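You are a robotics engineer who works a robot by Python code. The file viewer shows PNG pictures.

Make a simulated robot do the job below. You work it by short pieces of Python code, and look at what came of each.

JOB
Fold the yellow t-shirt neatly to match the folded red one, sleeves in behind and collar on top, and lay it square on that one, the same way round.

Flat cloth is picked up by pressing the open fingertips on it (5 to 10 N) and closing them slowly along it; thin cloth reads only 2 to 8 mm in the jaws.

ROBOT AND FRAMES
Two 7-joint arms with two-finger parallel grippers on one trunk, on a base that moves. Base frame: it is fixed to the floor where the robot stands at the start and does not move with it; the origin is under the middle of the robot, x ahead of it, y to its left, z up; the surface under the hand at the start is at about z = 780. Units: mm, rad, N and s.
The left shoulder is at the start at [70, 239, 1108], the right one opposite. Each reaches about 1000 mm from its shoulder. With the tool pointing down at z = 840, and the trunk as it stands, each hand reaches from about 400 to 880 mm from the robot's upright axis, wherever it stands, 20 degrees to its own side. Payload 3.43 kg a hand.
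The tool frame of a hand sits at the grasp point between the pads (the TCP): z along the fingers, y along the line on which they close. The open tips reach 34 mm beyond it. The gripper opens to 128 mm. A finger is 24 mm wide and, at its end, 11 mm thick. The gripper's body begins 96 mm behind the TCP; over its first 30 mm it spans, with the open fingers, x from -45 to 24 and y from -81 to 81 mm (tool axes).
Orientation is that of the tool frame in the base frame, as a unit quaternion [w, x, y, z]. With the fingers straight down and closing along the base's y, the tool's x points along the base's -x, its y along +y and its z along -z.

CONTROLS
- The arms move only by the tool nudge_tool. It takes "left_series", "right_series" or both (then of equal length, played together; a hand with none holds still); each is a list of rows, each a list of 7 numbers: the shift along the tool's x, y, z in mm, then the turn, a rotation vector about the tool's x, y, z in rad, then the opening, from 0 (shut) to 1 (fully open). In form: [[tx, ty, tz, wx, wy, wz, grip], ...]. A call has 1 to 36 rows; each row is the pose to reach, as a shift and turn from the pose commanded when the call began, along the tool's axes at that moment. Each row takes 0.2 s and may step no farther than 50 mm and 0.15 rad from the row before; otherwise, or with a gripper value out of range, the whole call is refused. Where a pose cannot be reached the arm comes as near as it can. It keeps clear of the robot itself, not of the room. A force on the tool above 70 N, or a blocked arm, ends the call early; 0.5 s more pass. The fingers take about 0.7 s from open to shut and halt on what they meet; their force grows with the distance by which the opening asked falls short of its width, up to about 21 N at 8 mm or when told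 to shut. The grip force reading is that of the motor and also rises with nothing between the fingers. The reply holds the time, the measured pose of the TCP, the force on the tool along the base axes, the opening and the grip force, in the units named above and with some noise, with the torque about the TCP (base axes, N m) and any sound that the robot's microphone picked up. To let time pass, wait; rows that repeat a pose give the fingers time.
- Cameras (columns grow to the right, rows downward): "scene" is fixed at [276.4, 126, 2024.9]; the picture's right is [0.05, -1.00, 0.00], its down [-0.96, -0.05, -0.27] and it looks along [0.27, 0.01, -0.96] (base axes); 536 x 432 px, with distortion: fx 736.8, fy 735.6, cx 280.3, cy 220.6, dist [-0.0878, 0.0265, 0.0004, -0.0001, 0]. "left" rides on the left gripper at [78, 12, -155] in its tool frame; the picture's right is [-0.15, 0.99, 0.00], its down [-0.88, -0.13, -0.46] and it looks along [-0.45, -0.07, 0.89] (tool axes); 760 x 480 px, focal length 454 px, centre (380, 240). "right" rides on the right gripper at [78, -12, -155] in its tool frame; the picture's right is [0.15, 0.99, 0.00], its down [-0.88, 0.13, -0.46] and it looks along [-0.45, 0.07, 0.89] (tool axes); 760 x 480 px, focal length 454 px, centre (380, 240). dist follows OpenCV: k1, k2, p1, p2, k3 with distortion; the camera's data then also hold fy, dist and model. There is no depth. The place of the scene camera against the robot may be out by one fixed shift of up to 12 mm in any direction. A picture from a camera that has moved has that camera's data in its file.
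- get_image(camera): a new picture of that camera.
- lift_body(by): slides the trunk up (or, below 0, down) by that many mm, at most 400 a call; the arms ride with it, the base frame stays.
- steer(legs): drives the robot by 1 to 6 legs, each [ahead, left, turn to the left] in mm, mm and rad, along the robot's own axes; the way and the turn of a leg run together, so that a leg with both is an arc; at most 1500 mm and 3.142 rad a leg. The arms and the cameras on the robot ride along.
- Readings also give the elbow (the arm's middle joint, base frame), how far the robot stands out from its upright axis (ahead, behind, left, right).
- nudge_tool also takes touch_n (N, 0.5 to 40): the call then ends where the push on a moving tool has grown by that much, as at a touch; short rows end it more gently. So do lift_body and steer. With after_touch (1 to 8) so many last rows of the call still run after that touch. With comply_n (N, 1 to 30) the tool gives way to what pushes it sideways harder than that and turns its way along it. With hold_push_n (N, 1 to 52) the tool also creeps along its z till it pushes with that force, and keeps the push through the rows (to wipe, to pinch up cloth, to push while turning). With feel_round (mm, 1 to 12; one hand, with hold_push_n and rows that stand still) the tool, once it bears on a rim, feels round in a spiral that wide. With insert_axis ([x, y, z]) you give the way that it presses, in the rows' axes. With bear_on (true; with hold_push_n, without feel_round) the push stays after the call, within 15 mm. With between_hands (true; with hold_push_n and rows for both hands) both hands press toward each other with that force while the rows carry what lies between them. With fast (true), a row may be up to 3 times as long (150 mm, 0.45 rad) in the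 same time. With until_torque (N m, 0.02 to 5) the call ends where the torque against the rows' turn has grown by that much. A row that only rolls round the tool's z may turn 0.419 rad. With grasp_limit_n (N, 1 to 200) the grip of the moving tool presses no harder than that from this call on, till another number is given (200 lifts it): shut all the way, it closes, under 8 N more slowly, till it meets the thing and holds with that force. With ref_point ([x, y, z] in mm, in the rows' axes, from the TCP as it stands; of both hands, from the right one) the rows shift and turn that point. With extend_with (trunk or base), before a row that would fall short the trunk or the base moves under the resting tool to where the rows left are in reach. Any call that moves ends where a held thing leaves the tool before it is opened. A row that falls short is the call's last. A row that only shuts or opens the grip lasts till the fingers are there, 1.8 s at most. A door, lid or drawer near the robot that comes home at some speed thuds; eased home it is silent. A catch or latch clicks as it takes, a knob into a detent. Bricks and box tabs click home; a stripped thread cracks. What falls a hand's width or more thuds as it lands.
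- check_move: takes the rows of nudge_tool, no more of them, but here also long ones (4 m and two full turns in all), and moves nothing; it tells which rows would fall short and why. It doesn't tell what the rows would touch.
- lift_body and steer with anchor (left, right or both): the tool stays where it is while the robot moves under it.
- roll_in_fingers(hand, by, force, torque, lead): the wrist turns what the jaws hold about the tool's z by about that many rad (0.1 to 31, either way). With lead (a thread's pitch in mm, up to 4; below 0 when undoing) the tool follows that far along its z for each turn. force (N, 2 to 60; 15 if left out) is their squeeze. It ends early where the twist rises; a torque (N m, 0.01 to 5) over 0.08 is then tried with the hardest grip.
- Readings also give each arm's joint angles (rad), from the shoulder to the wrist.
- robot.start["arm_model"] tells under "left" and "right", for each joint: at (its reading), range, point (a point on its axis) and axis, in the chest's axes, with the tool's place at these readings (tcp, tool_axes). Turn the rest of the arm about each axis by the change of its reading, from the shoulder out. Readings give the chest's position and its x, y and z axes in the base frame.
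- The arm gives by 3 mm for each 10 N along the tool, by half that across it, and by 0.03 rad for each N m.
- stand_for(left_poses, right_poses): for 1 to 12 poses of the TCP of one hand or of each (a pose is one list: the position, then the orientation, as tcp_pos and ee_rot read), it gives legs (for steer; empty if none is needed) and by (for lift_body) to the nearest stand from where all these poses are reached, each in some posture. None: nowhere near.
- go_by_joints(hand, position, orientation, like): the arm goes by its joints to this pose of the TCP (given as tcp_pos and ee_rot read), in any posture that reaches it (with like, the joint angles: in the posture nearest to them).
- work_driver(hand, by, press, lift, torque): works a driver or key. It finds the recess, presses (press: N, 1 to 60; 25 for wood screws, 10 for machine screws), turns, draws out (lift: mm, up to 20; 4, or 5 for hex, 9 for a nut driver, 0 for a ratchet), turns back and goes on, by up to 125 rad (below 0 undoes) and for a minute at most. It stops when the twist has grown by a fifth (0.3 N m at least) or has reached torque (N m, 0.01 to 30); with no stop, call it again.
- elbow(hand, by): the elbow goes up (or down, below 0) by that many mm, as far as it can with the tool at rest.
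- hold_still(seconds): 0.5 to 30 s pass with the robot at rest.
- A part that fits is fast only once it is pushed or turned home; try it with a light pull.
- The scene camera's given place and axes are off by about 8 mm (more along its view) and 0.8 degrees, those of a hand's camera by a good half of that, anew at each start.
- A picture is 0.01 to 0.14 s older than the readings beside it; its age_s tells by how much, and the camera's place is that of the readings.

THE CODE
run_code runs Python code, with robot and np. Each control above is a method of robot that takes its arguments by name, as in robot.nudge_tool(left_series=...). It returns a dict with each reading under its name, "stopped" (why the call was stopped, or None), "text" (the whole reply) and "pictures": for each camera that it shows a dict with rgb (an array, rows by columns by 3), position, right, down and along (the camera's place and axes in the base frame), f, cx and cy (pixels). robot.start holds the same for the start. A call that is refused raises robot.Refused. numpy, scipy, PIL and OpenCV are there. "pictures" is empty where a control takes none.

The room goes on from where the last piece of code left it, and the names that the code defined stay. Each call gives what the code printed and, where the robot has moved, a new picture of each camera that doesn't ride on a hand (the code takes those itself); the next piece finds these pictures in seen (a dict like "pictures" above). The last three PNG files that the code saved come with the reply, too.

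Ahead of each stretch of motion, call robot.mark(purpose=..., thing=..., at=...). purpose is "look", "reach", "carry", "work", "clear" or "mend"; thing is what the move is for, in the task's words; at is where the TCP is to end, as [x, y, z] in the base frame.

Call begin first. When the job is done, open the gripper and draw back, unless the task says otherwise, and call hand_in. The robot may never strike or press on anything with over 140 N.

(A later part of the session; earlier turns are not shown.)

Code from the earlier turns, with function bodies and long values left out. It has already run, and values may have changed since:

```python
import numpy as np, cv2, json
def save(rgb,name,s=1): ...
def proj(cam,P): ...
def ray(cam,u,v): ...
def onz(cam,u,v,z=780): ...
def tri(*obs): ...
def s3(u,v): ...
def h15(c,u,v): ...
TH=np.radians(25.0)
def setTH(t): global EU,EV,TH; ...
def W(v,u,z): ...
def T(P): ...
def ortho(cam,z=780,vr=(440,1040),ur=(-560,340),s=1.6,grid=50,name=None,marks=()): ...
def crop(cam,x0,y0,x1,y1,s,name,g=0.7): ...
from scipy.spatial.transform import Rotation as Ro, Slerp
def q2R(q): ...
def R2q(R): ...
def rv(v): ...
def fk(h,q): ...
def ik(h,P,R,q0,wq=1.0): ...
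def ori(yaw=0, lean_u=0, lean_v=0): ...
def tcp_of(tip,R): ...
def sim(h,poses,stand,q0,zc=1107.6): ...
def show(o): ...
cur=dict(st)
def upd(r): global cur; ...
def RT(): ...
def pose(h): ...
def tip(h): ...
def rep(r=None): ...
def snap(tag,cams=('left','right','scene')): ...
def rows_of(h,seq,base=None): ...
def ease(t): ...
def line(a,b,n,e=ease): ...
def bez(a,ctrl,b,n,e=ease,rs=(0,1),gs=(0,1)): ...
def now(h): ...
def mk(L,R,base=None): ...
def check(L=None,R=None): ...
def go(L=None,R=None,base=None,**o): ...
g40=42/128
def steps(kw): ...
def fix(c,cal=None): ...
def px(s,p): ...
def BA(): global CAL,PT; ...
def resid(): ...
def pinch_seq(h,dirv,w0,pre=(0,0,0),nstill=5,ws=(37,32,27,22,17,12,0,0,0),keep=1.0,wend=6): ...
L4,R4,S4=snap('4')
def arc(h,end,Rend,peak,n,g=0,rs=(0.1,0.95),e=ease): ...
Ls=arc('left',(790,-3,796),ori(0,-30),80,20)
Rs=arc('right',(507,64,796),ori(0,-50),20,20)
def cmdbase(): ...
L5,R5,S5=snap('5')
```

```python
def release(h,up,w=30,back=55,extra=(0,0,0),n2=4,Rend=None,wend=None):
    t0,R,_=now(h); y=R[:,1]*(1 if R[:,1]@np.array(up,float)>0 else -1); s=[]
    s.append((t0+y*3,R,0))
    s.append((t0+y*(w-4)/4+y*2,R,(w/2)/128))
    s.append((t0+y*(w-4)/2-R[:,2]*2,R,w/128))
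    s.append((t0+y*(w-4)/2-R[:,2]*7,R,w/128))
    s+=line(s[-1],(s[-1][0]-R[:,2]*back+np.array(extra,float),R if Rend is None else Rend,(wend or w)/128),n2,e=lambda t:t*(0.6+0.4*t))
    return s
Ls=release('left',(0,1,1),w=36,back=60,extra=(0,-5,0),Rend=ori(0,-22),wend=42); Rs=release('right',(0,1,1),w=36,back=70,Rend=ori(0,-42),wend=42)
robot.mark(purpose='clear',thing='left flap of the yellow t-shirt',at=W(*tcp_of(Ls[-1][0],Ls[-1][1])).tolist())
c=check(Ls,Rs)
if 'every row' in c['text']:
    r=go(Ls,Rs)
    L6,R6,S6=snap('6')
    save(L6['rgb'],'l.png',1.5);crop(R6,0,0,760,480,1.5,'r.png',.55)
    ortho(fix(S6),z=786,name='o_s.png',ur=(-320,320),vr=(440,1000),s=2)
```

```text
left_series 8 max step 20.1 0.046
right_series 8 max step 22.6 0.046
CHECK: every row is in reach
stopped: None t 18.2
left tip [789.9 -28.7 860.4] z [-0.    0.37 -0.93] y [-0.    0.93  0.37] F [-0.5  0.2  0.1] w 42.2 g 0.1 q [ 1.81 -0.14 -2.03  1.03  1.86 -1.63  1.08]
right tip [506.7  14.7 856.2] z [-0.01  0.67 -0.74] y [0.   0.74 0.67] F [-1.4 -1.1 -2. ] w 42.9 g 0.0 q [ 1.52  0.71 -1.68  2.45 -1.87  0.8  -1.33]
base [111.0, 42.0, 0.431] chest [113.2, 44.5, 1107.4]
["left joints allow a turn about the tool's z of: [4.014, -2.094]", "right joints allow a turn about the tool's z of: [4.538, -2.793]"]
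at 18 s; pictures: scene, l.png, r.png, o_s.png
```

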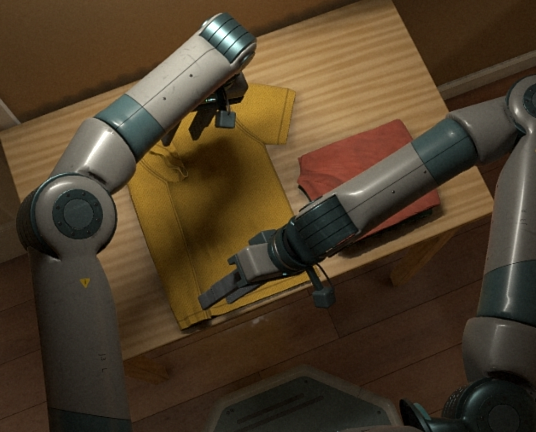

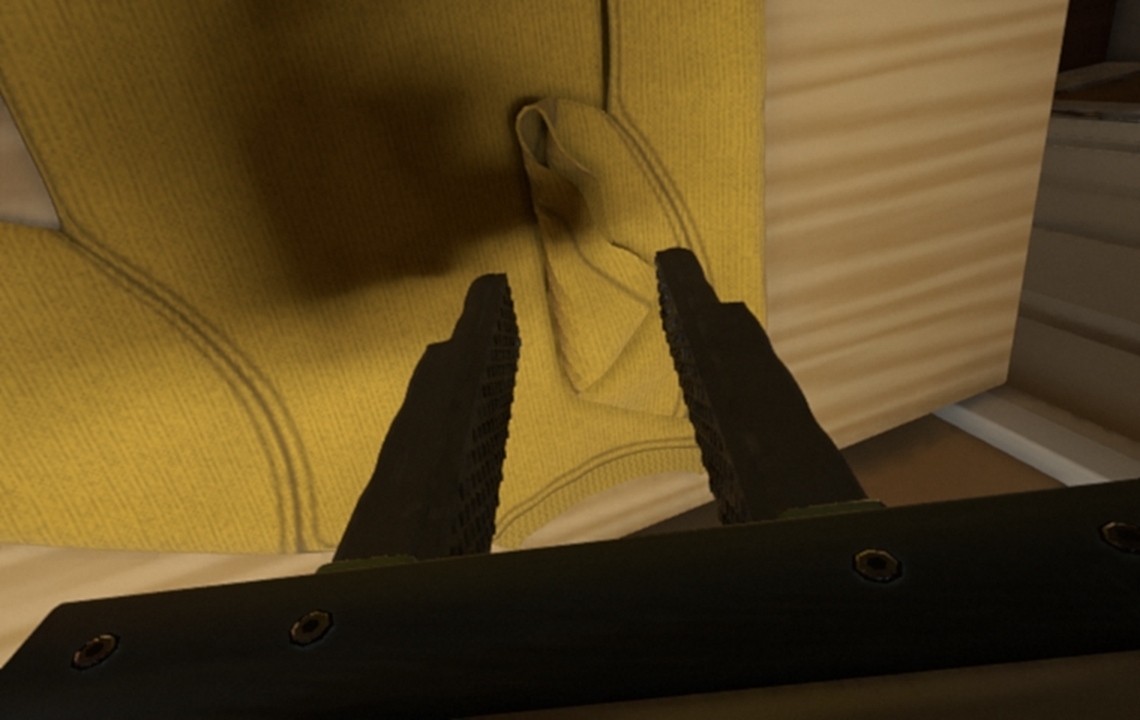

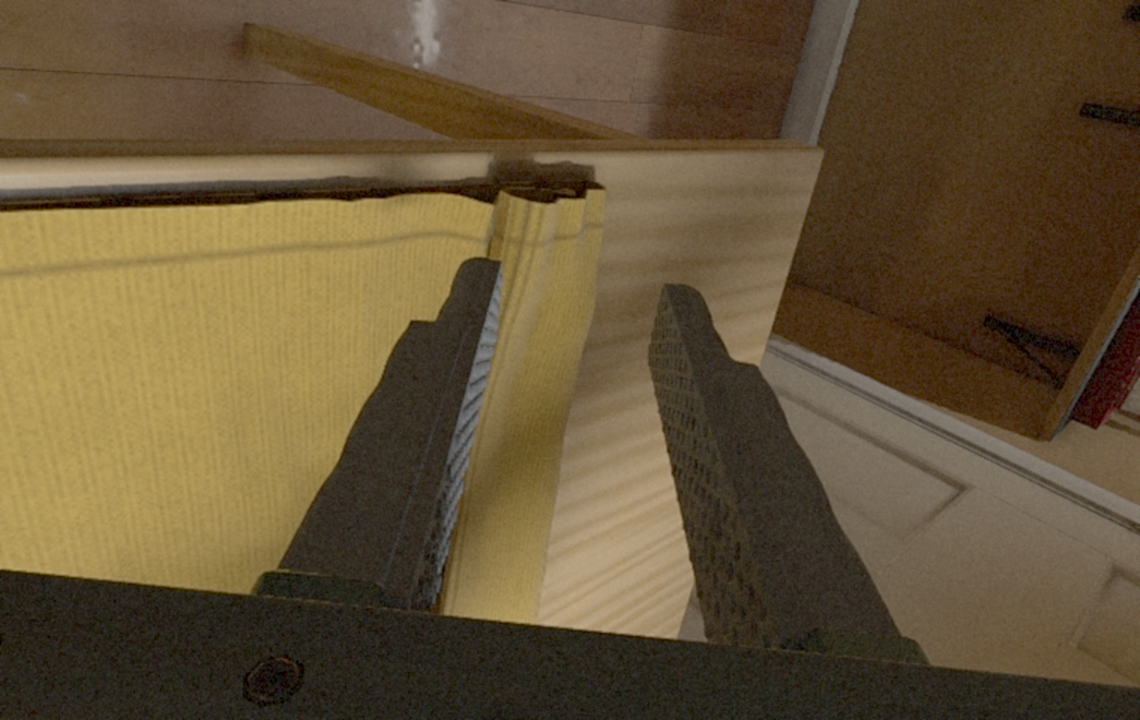

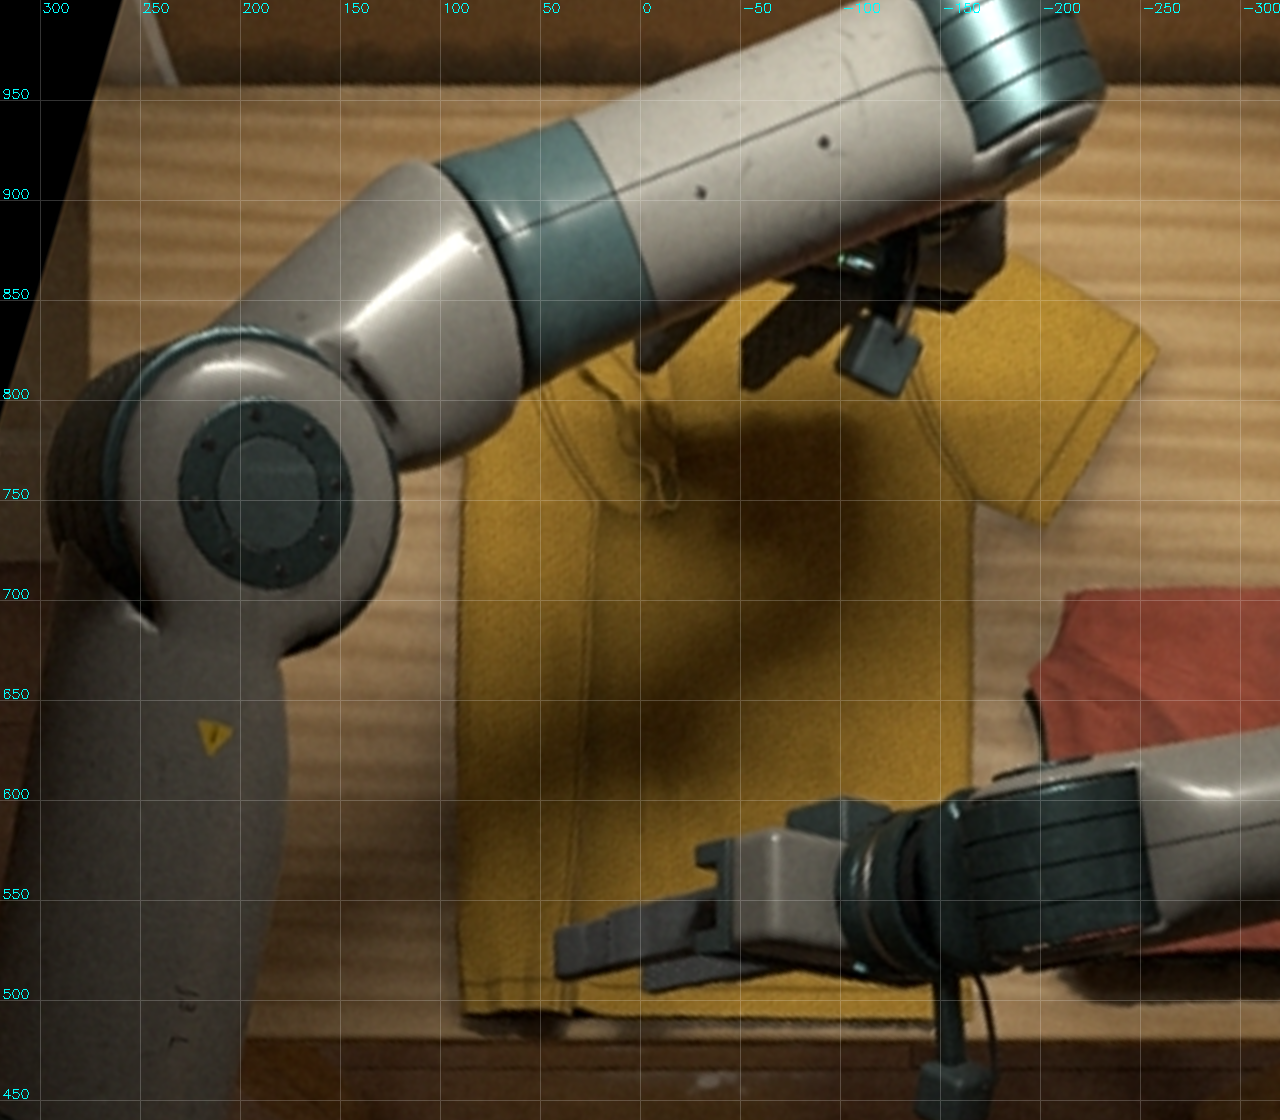

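```python
crop(L6,310,40,520,340,4,'c1.png',.7)
ortho(fix(L6),z=790,vr=(700,960),ur=(-120,120),s=4,grid=20,name='o_l.png')
ortho(fix(S6),z=790,vr=(700,960),ur=(-120,120),s=4,grid=20,name='o_s.png')
```

```text
at 18 s; pictures: c1.png, o_l.png, o_s.png
```

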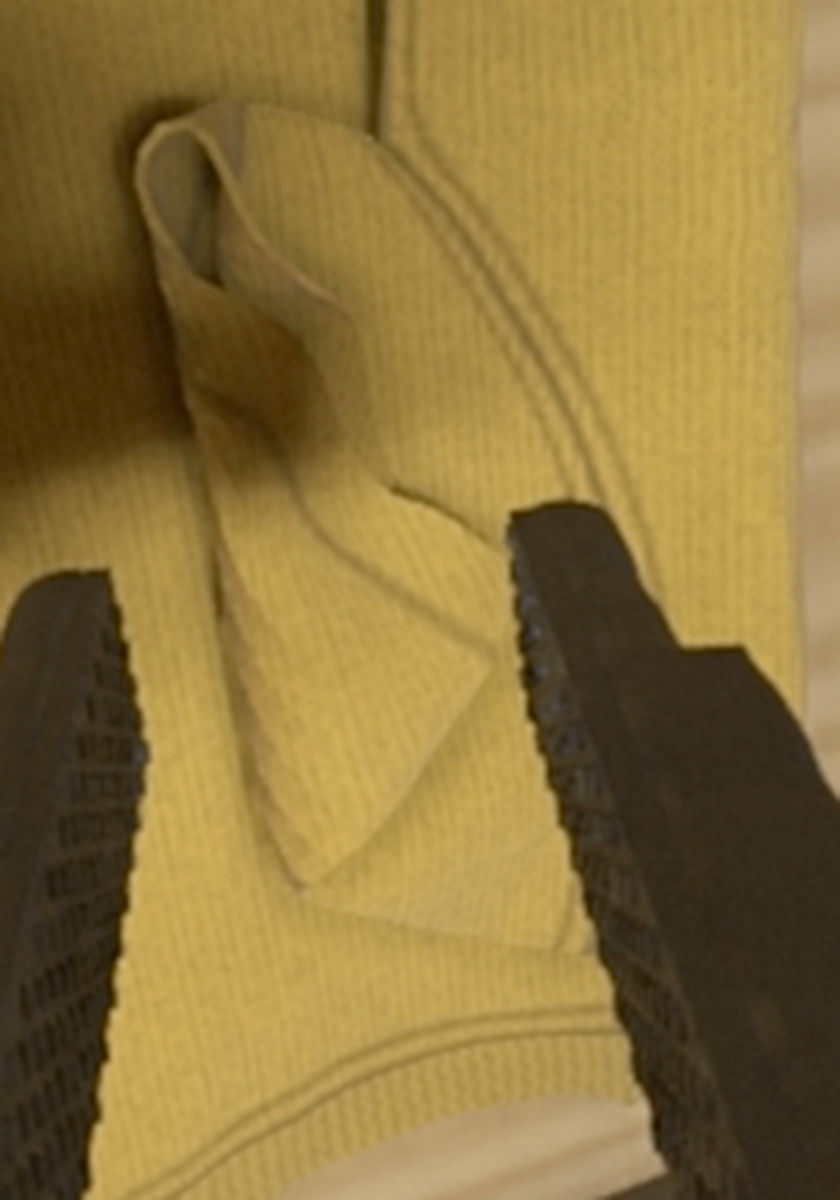

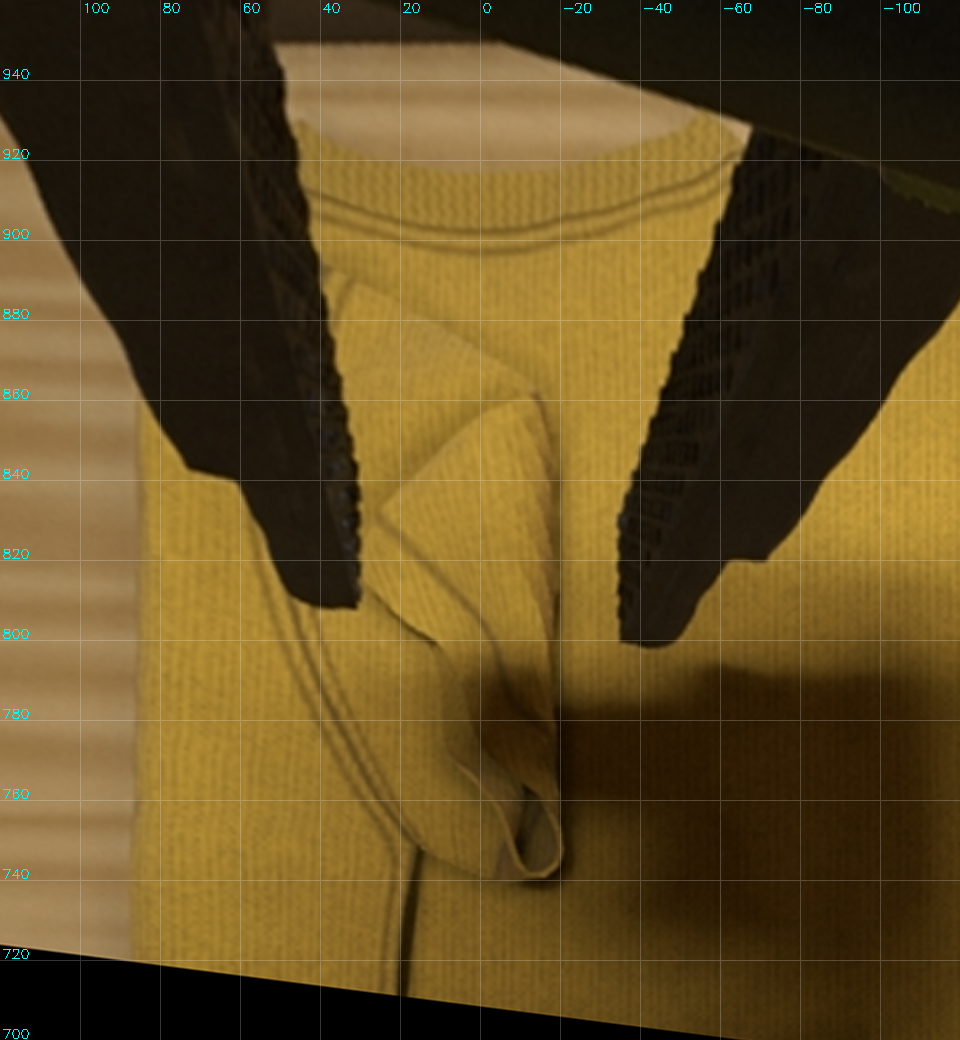

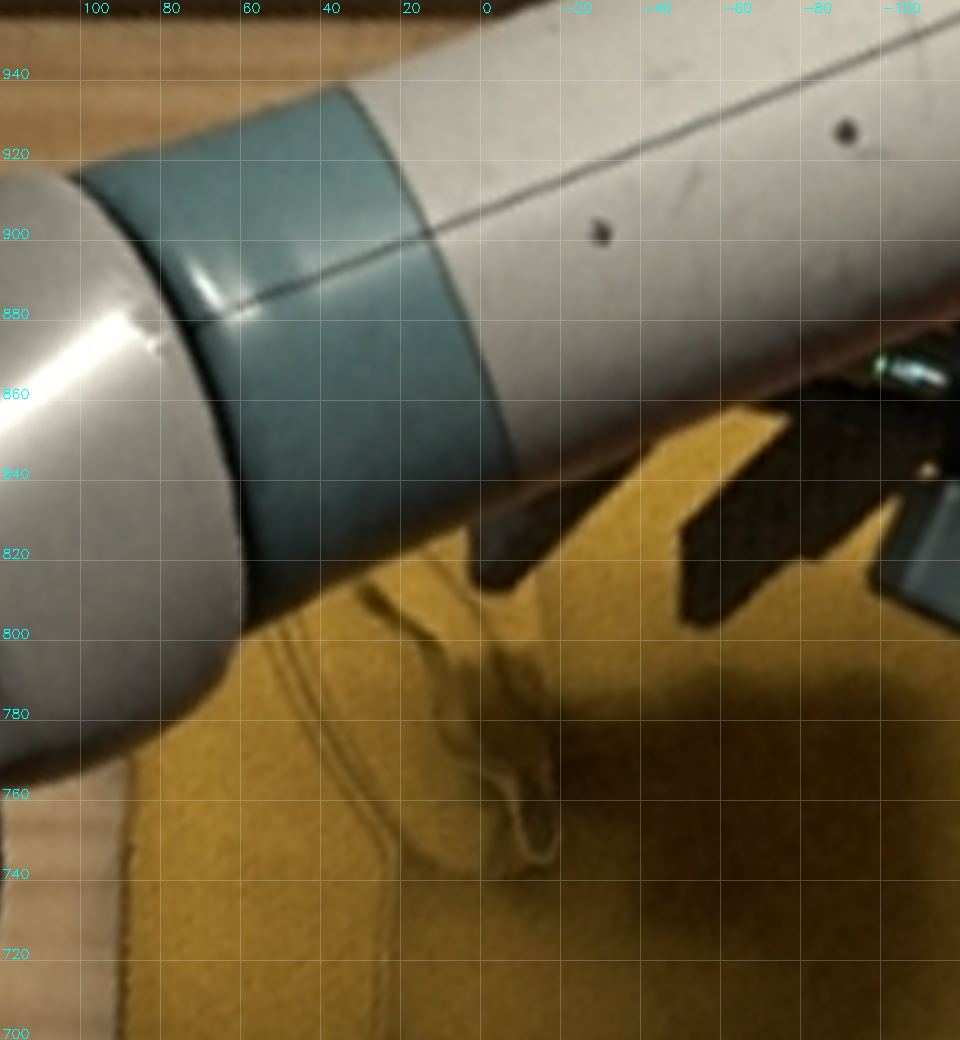

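```python
def stand(): 
    x,y,hd=cur['robot x, y, heading']; p=T(np.array([x,y,0.])); return (p[0]-3,p[1],np.degrees(hd-TH))
def segd(a,b,c,d):
    t=np.linspace(0,1,15)[:,None]; A=a*(1-t)+b*t; B=c*(1-t)+d*t
    return np.linalg.norm(A[:,None]-B[None],axis=2).min()
def clearance(Ls,Rs,stnd=None,qs=None,verbose=True):
    stnd=stnd or stand(); zc=cur['chest position'][2]
    ol=sim('left',[(s[0],s[1]) for s in Ls],stnd,(qs or cur)['left_joint angles'],zc); orr=sim('right',[(s[0],s[1]) for s in Rs],stnd,(qs or cur)['right_joint angles'],zc)
    res=[]
    for (ql,el,pl),(qr,er,pr),sl,sr in zip(ol,orr,Ls,Rs):
        def segs(p,s):
            t=tcp_of(s[0],s[1]);R=s[1]; c=t-110*R[:,2]
            return [(p[1],p[3],55),(p[3],p[5],48),(p[5],t-110*R[:,2],42),(c-50*R[:,1],c+50*R[:,1],30),(c,s[0],18),(t-170*R[:,2],t-155*R[:,2]+78*R[:,0],25)]
        res.append(round(min(segd(a,b,c,d)-r1-r2 for a,b,r1 in segs(pl,sl) for c,d,r2 in segs(pr,sr))))
    if verbose: print('gap',res,'ikerr',round(max(o[1] for o in ol),1),round(max(o[1] for o in orr),1))
    return ol,orr
g36=36/128
Ls=bez(now('left'),[(680,70,880),(520,30,880)],((507,-138,835),ori(),g40),16,rs=(0,.6))
Rs=bez(now('right'),[(510,-280,900),(740,-340,900)],((812,-227,835),ori(),g36),16,rs=(0.1,.8),gs=(.5,.6))
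clearance(Ls,Rs); c=check(Ls,Rs)
```

```text
gap [135, 129, 116, 108, 111, 123, 118, 122, 133, 145, 160, 164, 168, 172, 167, 148] ikerr 0.0 0.0
left_series 16 max step 31.6 0.052
right_series 16 max step 40.8 0.084
CHECK: every row is in reach
at 18 s; pictures: scene
```

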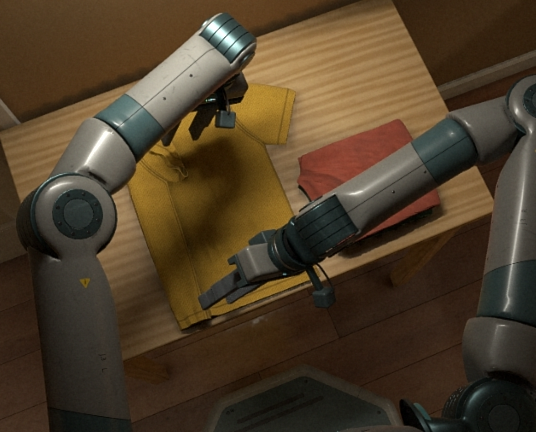

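```python
Ls=bez(now('left'),[(680,45,875),(525,0,875)],((507,-138,835),ori(),g40),15,rs=(0,.6))
Rs=bez(now('right'),[(520,-250,895),(740,-300,895)],((812,-227,835),ori(),g36),15,rs=(0.1,.8),gs=(.5,.55))
clearance(Ls,Rs); c=check(Ls,Rs)
if 'every row' in c['text']:
    robot.mark(purpose='reach',thing='yellow t-shirt, right sleeve and hem corner',at=W(812,-227,816).tolist())
    r=go(Ls,Rs)
    L7,R7,S7=snap('7')
    ortho(fix(L7),z=783,vr=(460,720),ur=(-320,60),s=3,grid=20,name='o_l.png')
    ortho(fix(R7),z=783,vr=(700,960),ur=(-320,60),s=3,grid=20,name='o_r.png')
    ortho(fix(S7),z=786,name='o_s.png',ur=(-320,320),vr=(440,1000),s=2)
```

```text
gap [133, 124, 106, 92, 89, 92, 81, 85, 101, 124, 137, 149, 162, 167, 148] ikerr 0.0 0.0
left_series 15 max step 31.3 0.055
right_series 15 max step 40.4 0.09
CHECK: every row is in reach
stopped: None t 22.1
left tip [ 506.2 -137.2  834.4] z [-0.  0. -1.] y [-0.  1.  0.] F [-0.3  0.3 -0.2] w 42.2 g 0.1 q [ 1.89 -0.09 -1.85  1.96  1.76 -1.18  1.97]
right tip [ 811.3 -228.3  835.3] z [ 0.  0. -1.] y [0.01 1.   0.  ] F [ 0.3 -0.6  0.2] w 35.6 g 0.0 q [ 1.71  0.58 -1.81  1.44 -1.44  1.42 -2.3 ]
base [111.0, 42.0, 0.431] chest [113.3, 44.4, 1107.3]
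["left joints allow a turn about the tool's z of: [4.887, -1.222]", "right joints allow a turn about the tool's z of: [5.411, -0.698]"]
at 22 s; pictures: scene, o_l.png, o_r.png, o_s.png
```

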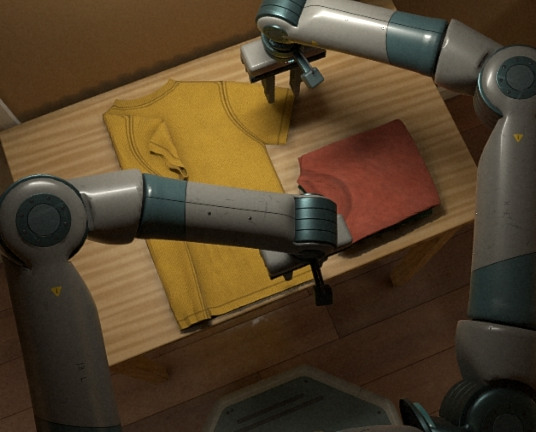

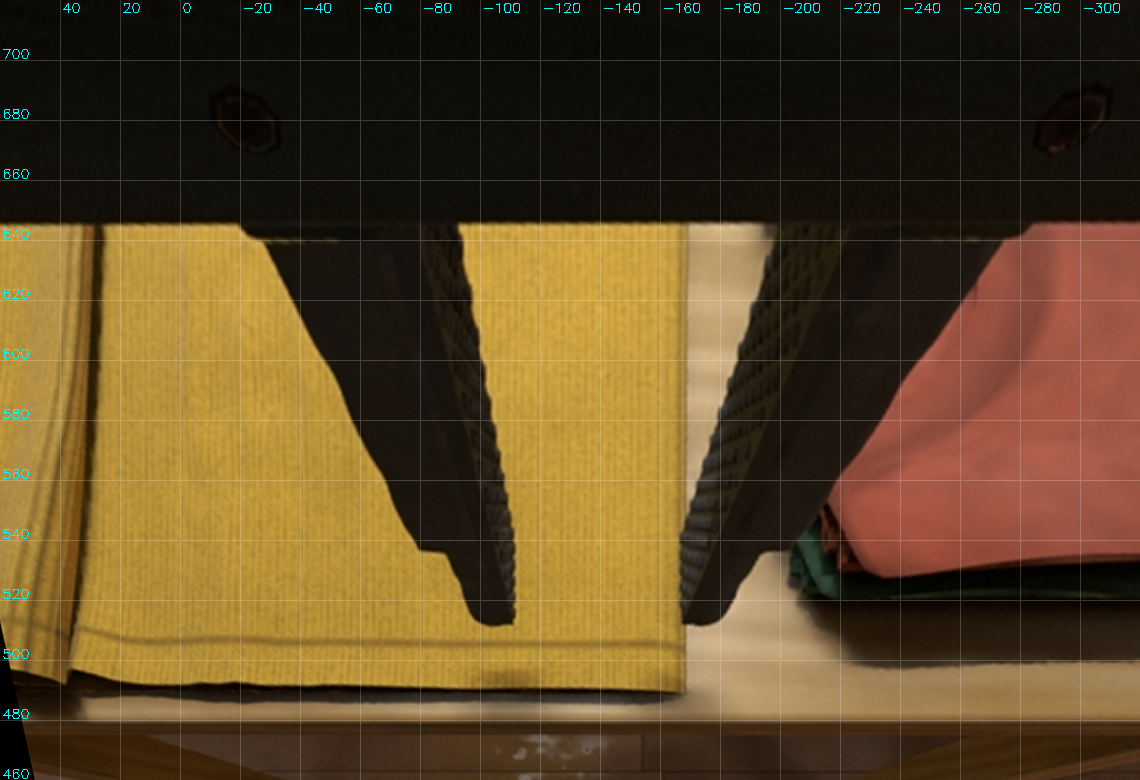

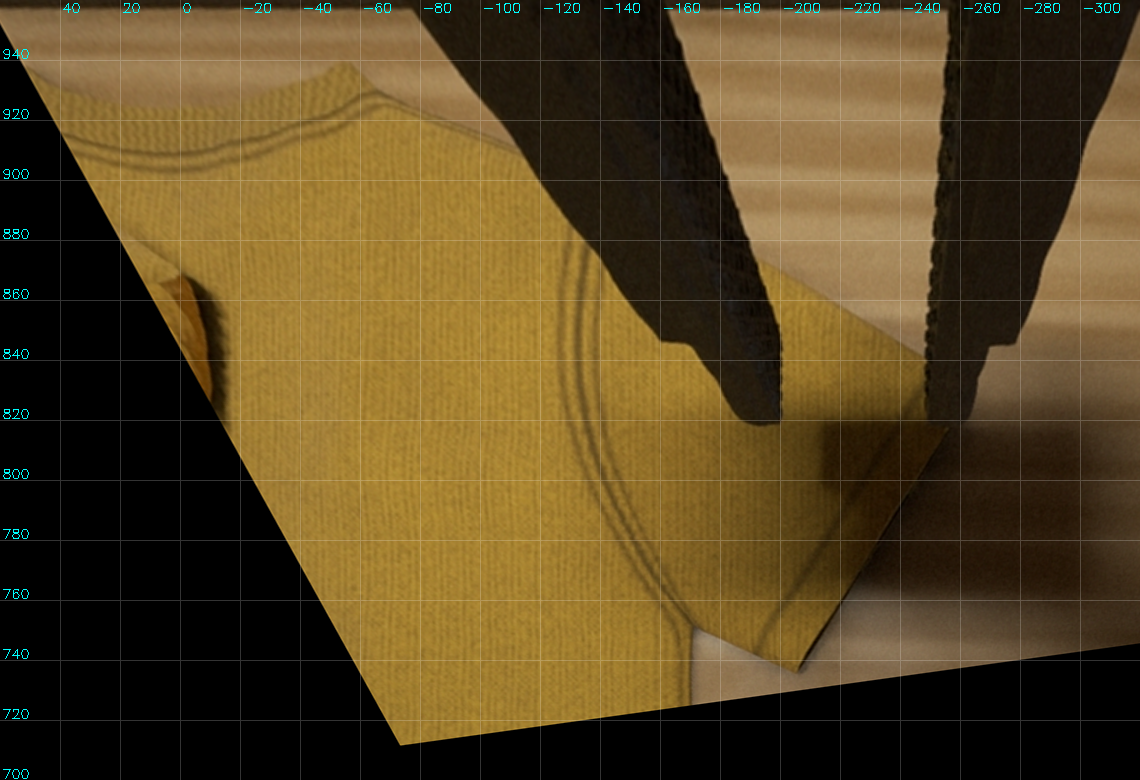

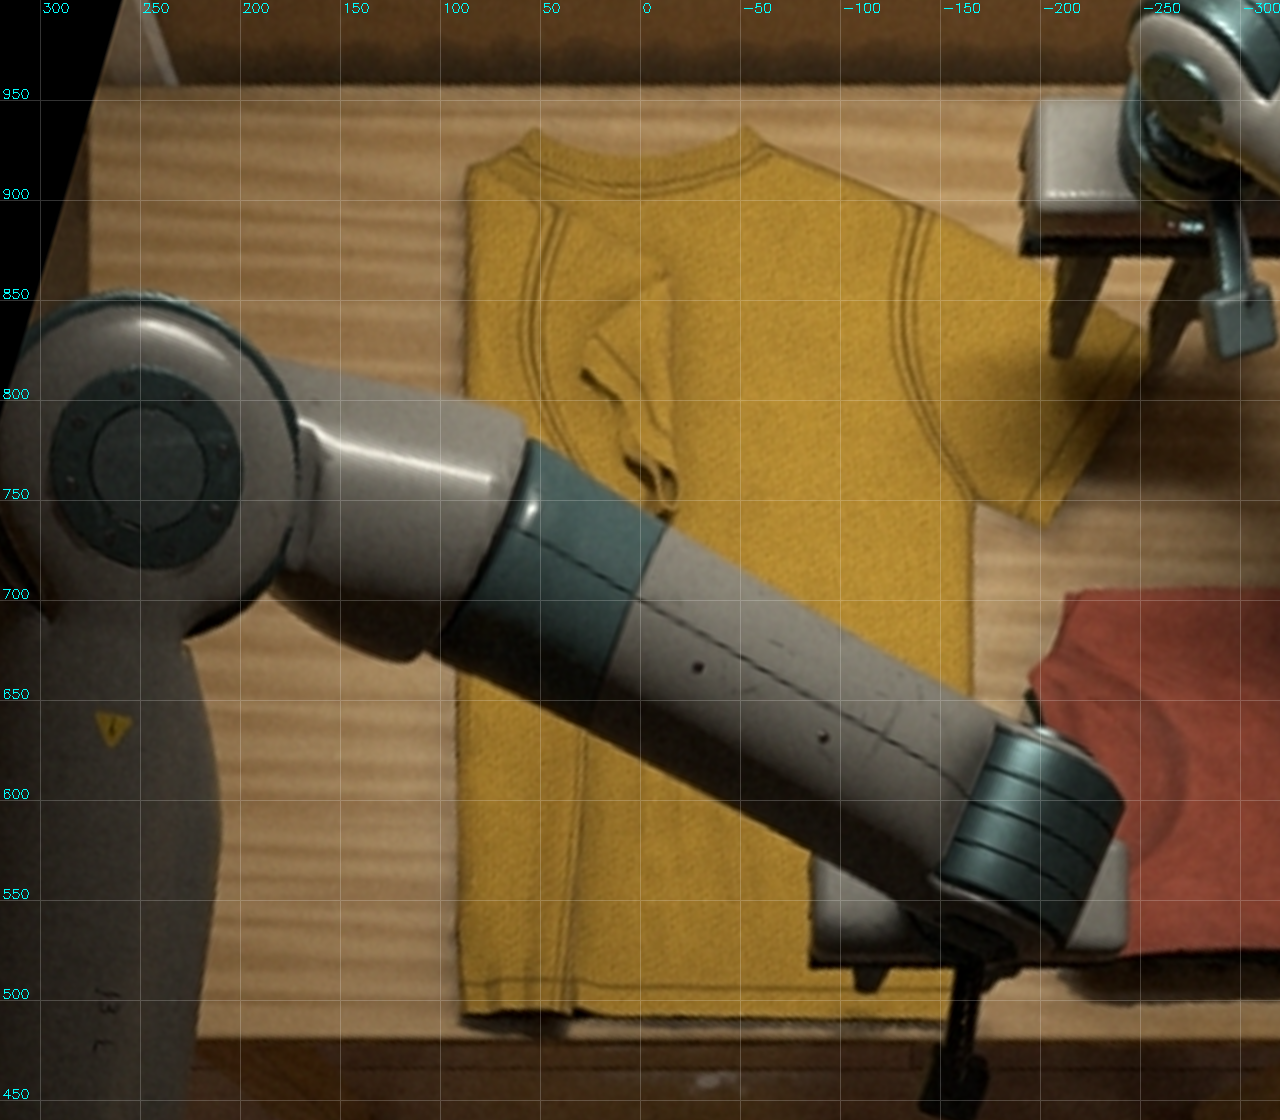

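```python
def pinch_seq(h,dirv,w0,nstill=4,step=5,keep=1.0,wend=5,dz=-1,last=3):
    t0,R,g=now(h); t0=t0+np.array([0,0,dz]); s=[(t0,R,g)]*nstill
    ws=list(np.linspace(w0,12,7)[1:])+[0]*last
    sh=[keep*(w0-max(w,wend))/2 for w in ws]; wl=[w0]+ws[:-1]
    for w,d in zip(wl+[0],sh+[sh[-1]]): s.append((t0+np.array(dirv,float)*d,R,w/128))
    return s
Ls=line(now('left'),((506,-140,785),ori(),g40),4); Rs=line(now('right'),((812,-227,785),ori(),g36),4)
r=go(Ls,Rs)
Ls=pinch_seq('left',(0,1,0),42); Rs=pinch_seq('right',(0,1,0),36)
r=go(Ls,Rs,hold_push_n=7)
L8,R8,S8=snap('8')
crop(L8,180,60,580,360,3,'c1.png',.6);crop(R8,180,60,580,360,3,'c2.png',.6)
ortho(fix(S8),z=786,name='o_s.png',ur=(-320,320),vr=(440,1000),s=2)
```

```text
stopped: None t 23.6
left tip [ 505.6 -140.1  784.7] z [-0.  0. -1.] y [-0.  1.  0.] F [-0.1  0.4  0.4] w 42.2 g 0.0 q [ 1.82 -0.12 -1.94  1.95  1.67 -1.12  2.  ]
right tip [ 812.3 -226.6  786. ] z [ 0.  0. -1.] y [-0.  1.  0.] F [ 0.3 -0.6  0. ] w 35.6 g 0.1 q [ 1.65  0.56 -1.85  1.43 -1.47  1.34 -2.3 ]
base [111.0, 42.0, 0.431] chest [113.2, 44.3, 1108.3]
["left joints allow a turn about the tool's z of: [4.887, -1.047]", "right joints allow a turn about the tool's z of: [5.411, -0.698]"]
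stopped: None t 31.4
left tip [ 505.7 -123.   782.4] z [ 0.   -0.01 -1.  ] y [ 0.01  1.   -0.01] F [-0.7 -2.1  6.5] w 4.3 g 7.1 q [ 1.82 -0.08 -1.95  1.99  1.64 -1.11  2.01]
right tip [ 812.7 -212.3  782.7] z [ 0.   -0.01 -1.  ] y [-0.    1.   -0.01] F [-0.4 -2.5  7.4] w 5.0 g 5.0 q [ 1.64  0.53 -1.85  1.42 -1.48  1.35 -2.28]
base [111.0, 42.0, 0.431] chest [112.1, 43.9, 1108.4]
["left joints allow a turn about the tool's z of: [4.887, -1.047]", "right joints allow a turn about the tool's z of: [5.411, -0.698]"]
at 31 s; pictures: scene, c1.png, c2.png, o_s.png
```

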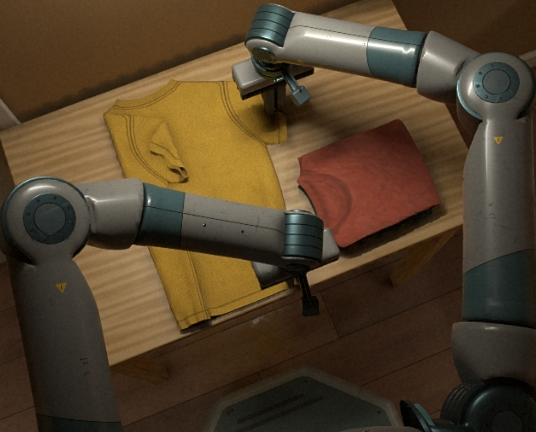

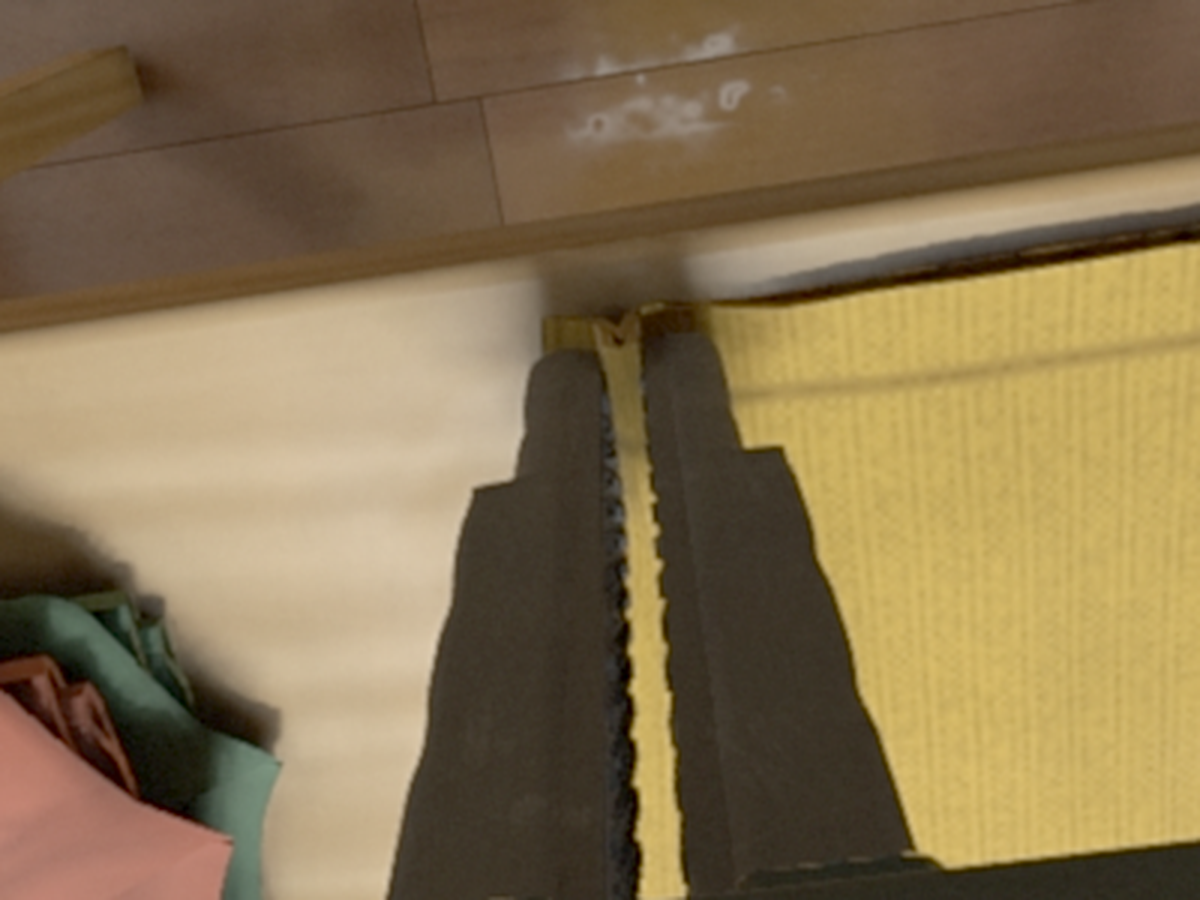

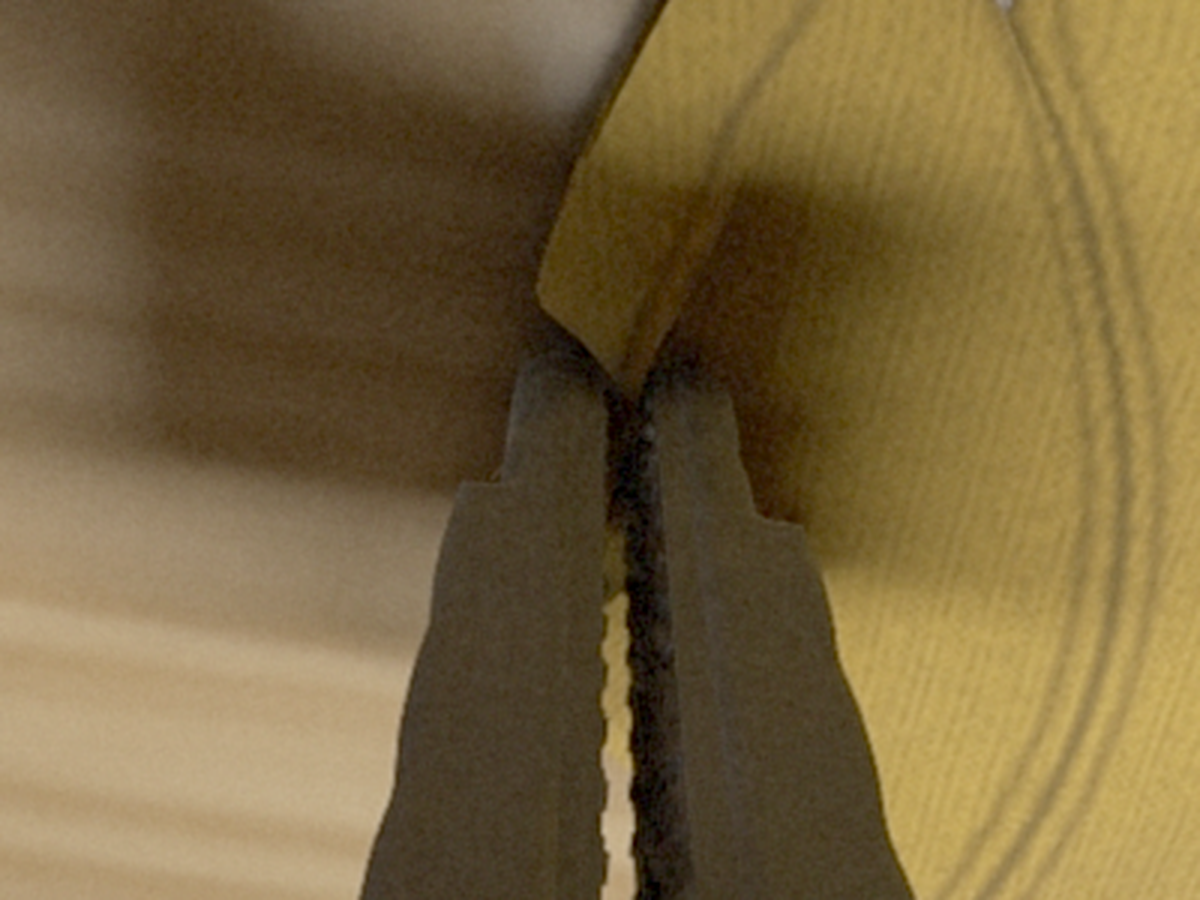

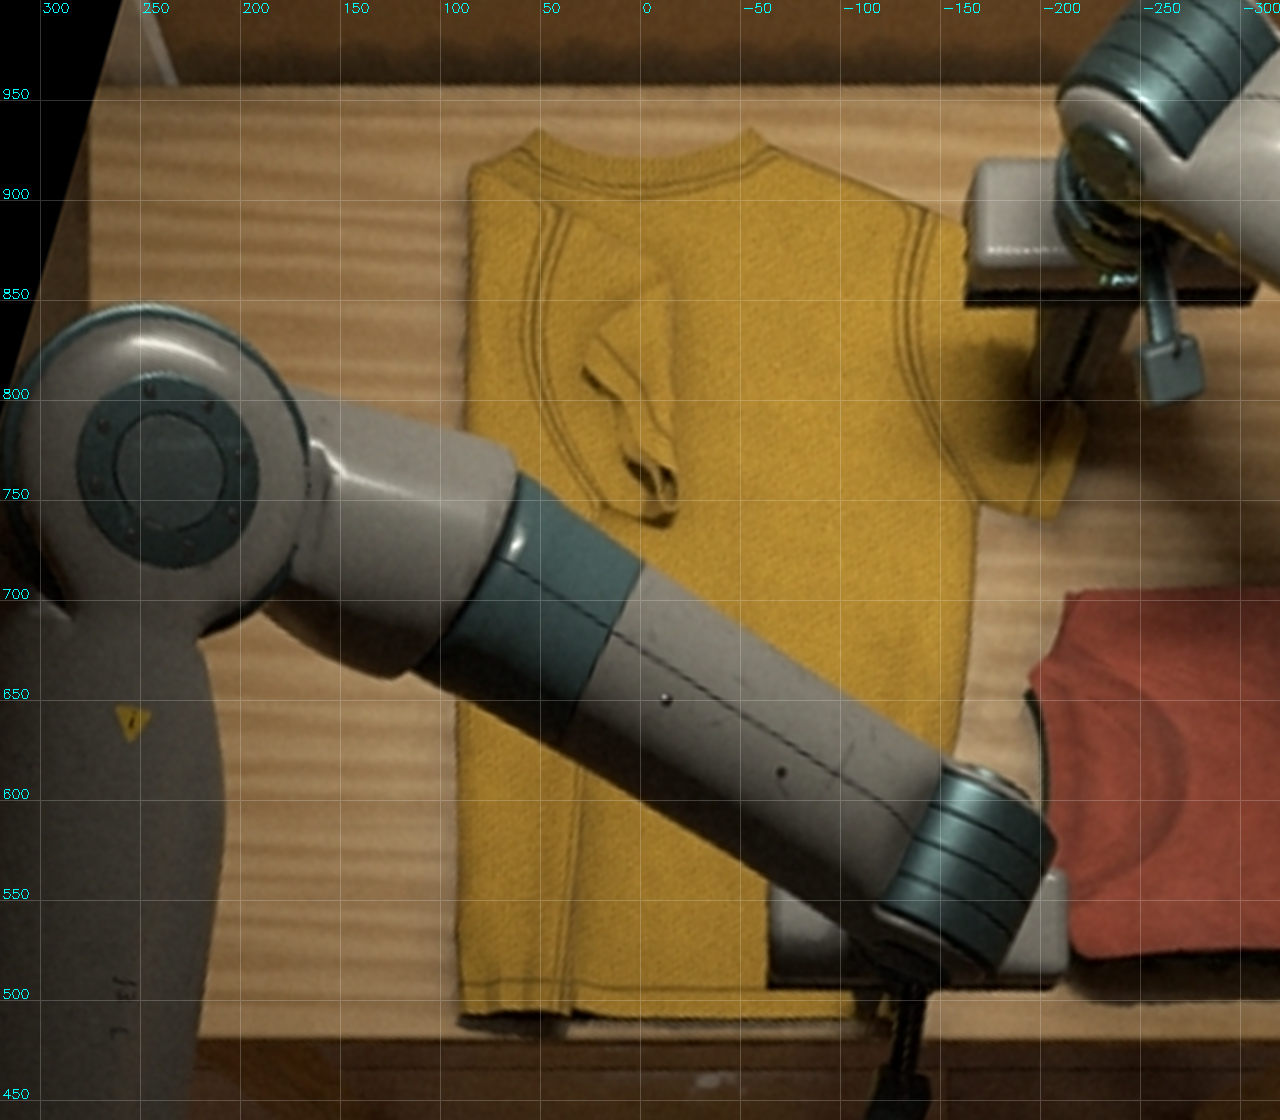

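```python
Ls=arc('left',(506,-53,796),ori(0,50),25,20); Rs=arc('right',(812,28,806),ori(0,28),96,20)
clearance(Ls,Rs); c=check(Ls,Rs)
if 'every row' in c['text']:
    robot.mark(purpose='work',thing='fold the right side and sleeve of the yellow t-shirt in',at=W(*tcp_of(Rs[-1][0],Rs[-1][1])).tolist())
    r=go(Ls,Rs,base=cmdbase())
    L9,R9,S9=snap('9')
    crop(L9,0,0,760,480,1.5,'l.png',.6);save(R9['rgb'],'r.png',1.5)
    ortho(fix(S9),z=786,name='o_s.png',ur=(-320,320),vr=(440,1000),s=2)
```

```text
gap [160, 160, 160, 167, 174, 172, 170, 168, 167, 166, 165, 164, 162, 161, 160, 160, 159, 155, 148, 143] ikerr 0.0 0.0
left_series 20 max step 8.1 0.066
right_series 20 max step 22.9 0.037
CHECK: every row is in reach
stopped: None t 36.7
left tip [505.7 -52.5 794.6] z [-0.   -0.77 -0.64] y [-0.    0.64 -0.77] F [0.2 1.6 1.1] w 4.3 g 6.9 q [ 1.45  0.68 -1.93  2.39  0.87 -0.51  1.98]
right tip [811.   28.6 805.4] z [ 0.01 -0.47 -0.88] y [-0.01  0.88 -0.47] F [ 0.6 -1.1  1.2] w 4.6 g 4.3 q [ 1.62 -0.28 -1.97  0.73 -1.51  1.73 -2.18]
base [111.0, 42.0, 0.431] chest [111.9, 47.2, 1108.3]
["left joints allow a turn about the tool's z of: [6.283, -1.396]", "right joints allow a turn about the tool's z of: [5.236, -0.698]"]
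at 37 s; pictures: scene, l.png, r.png, o_s.png
```

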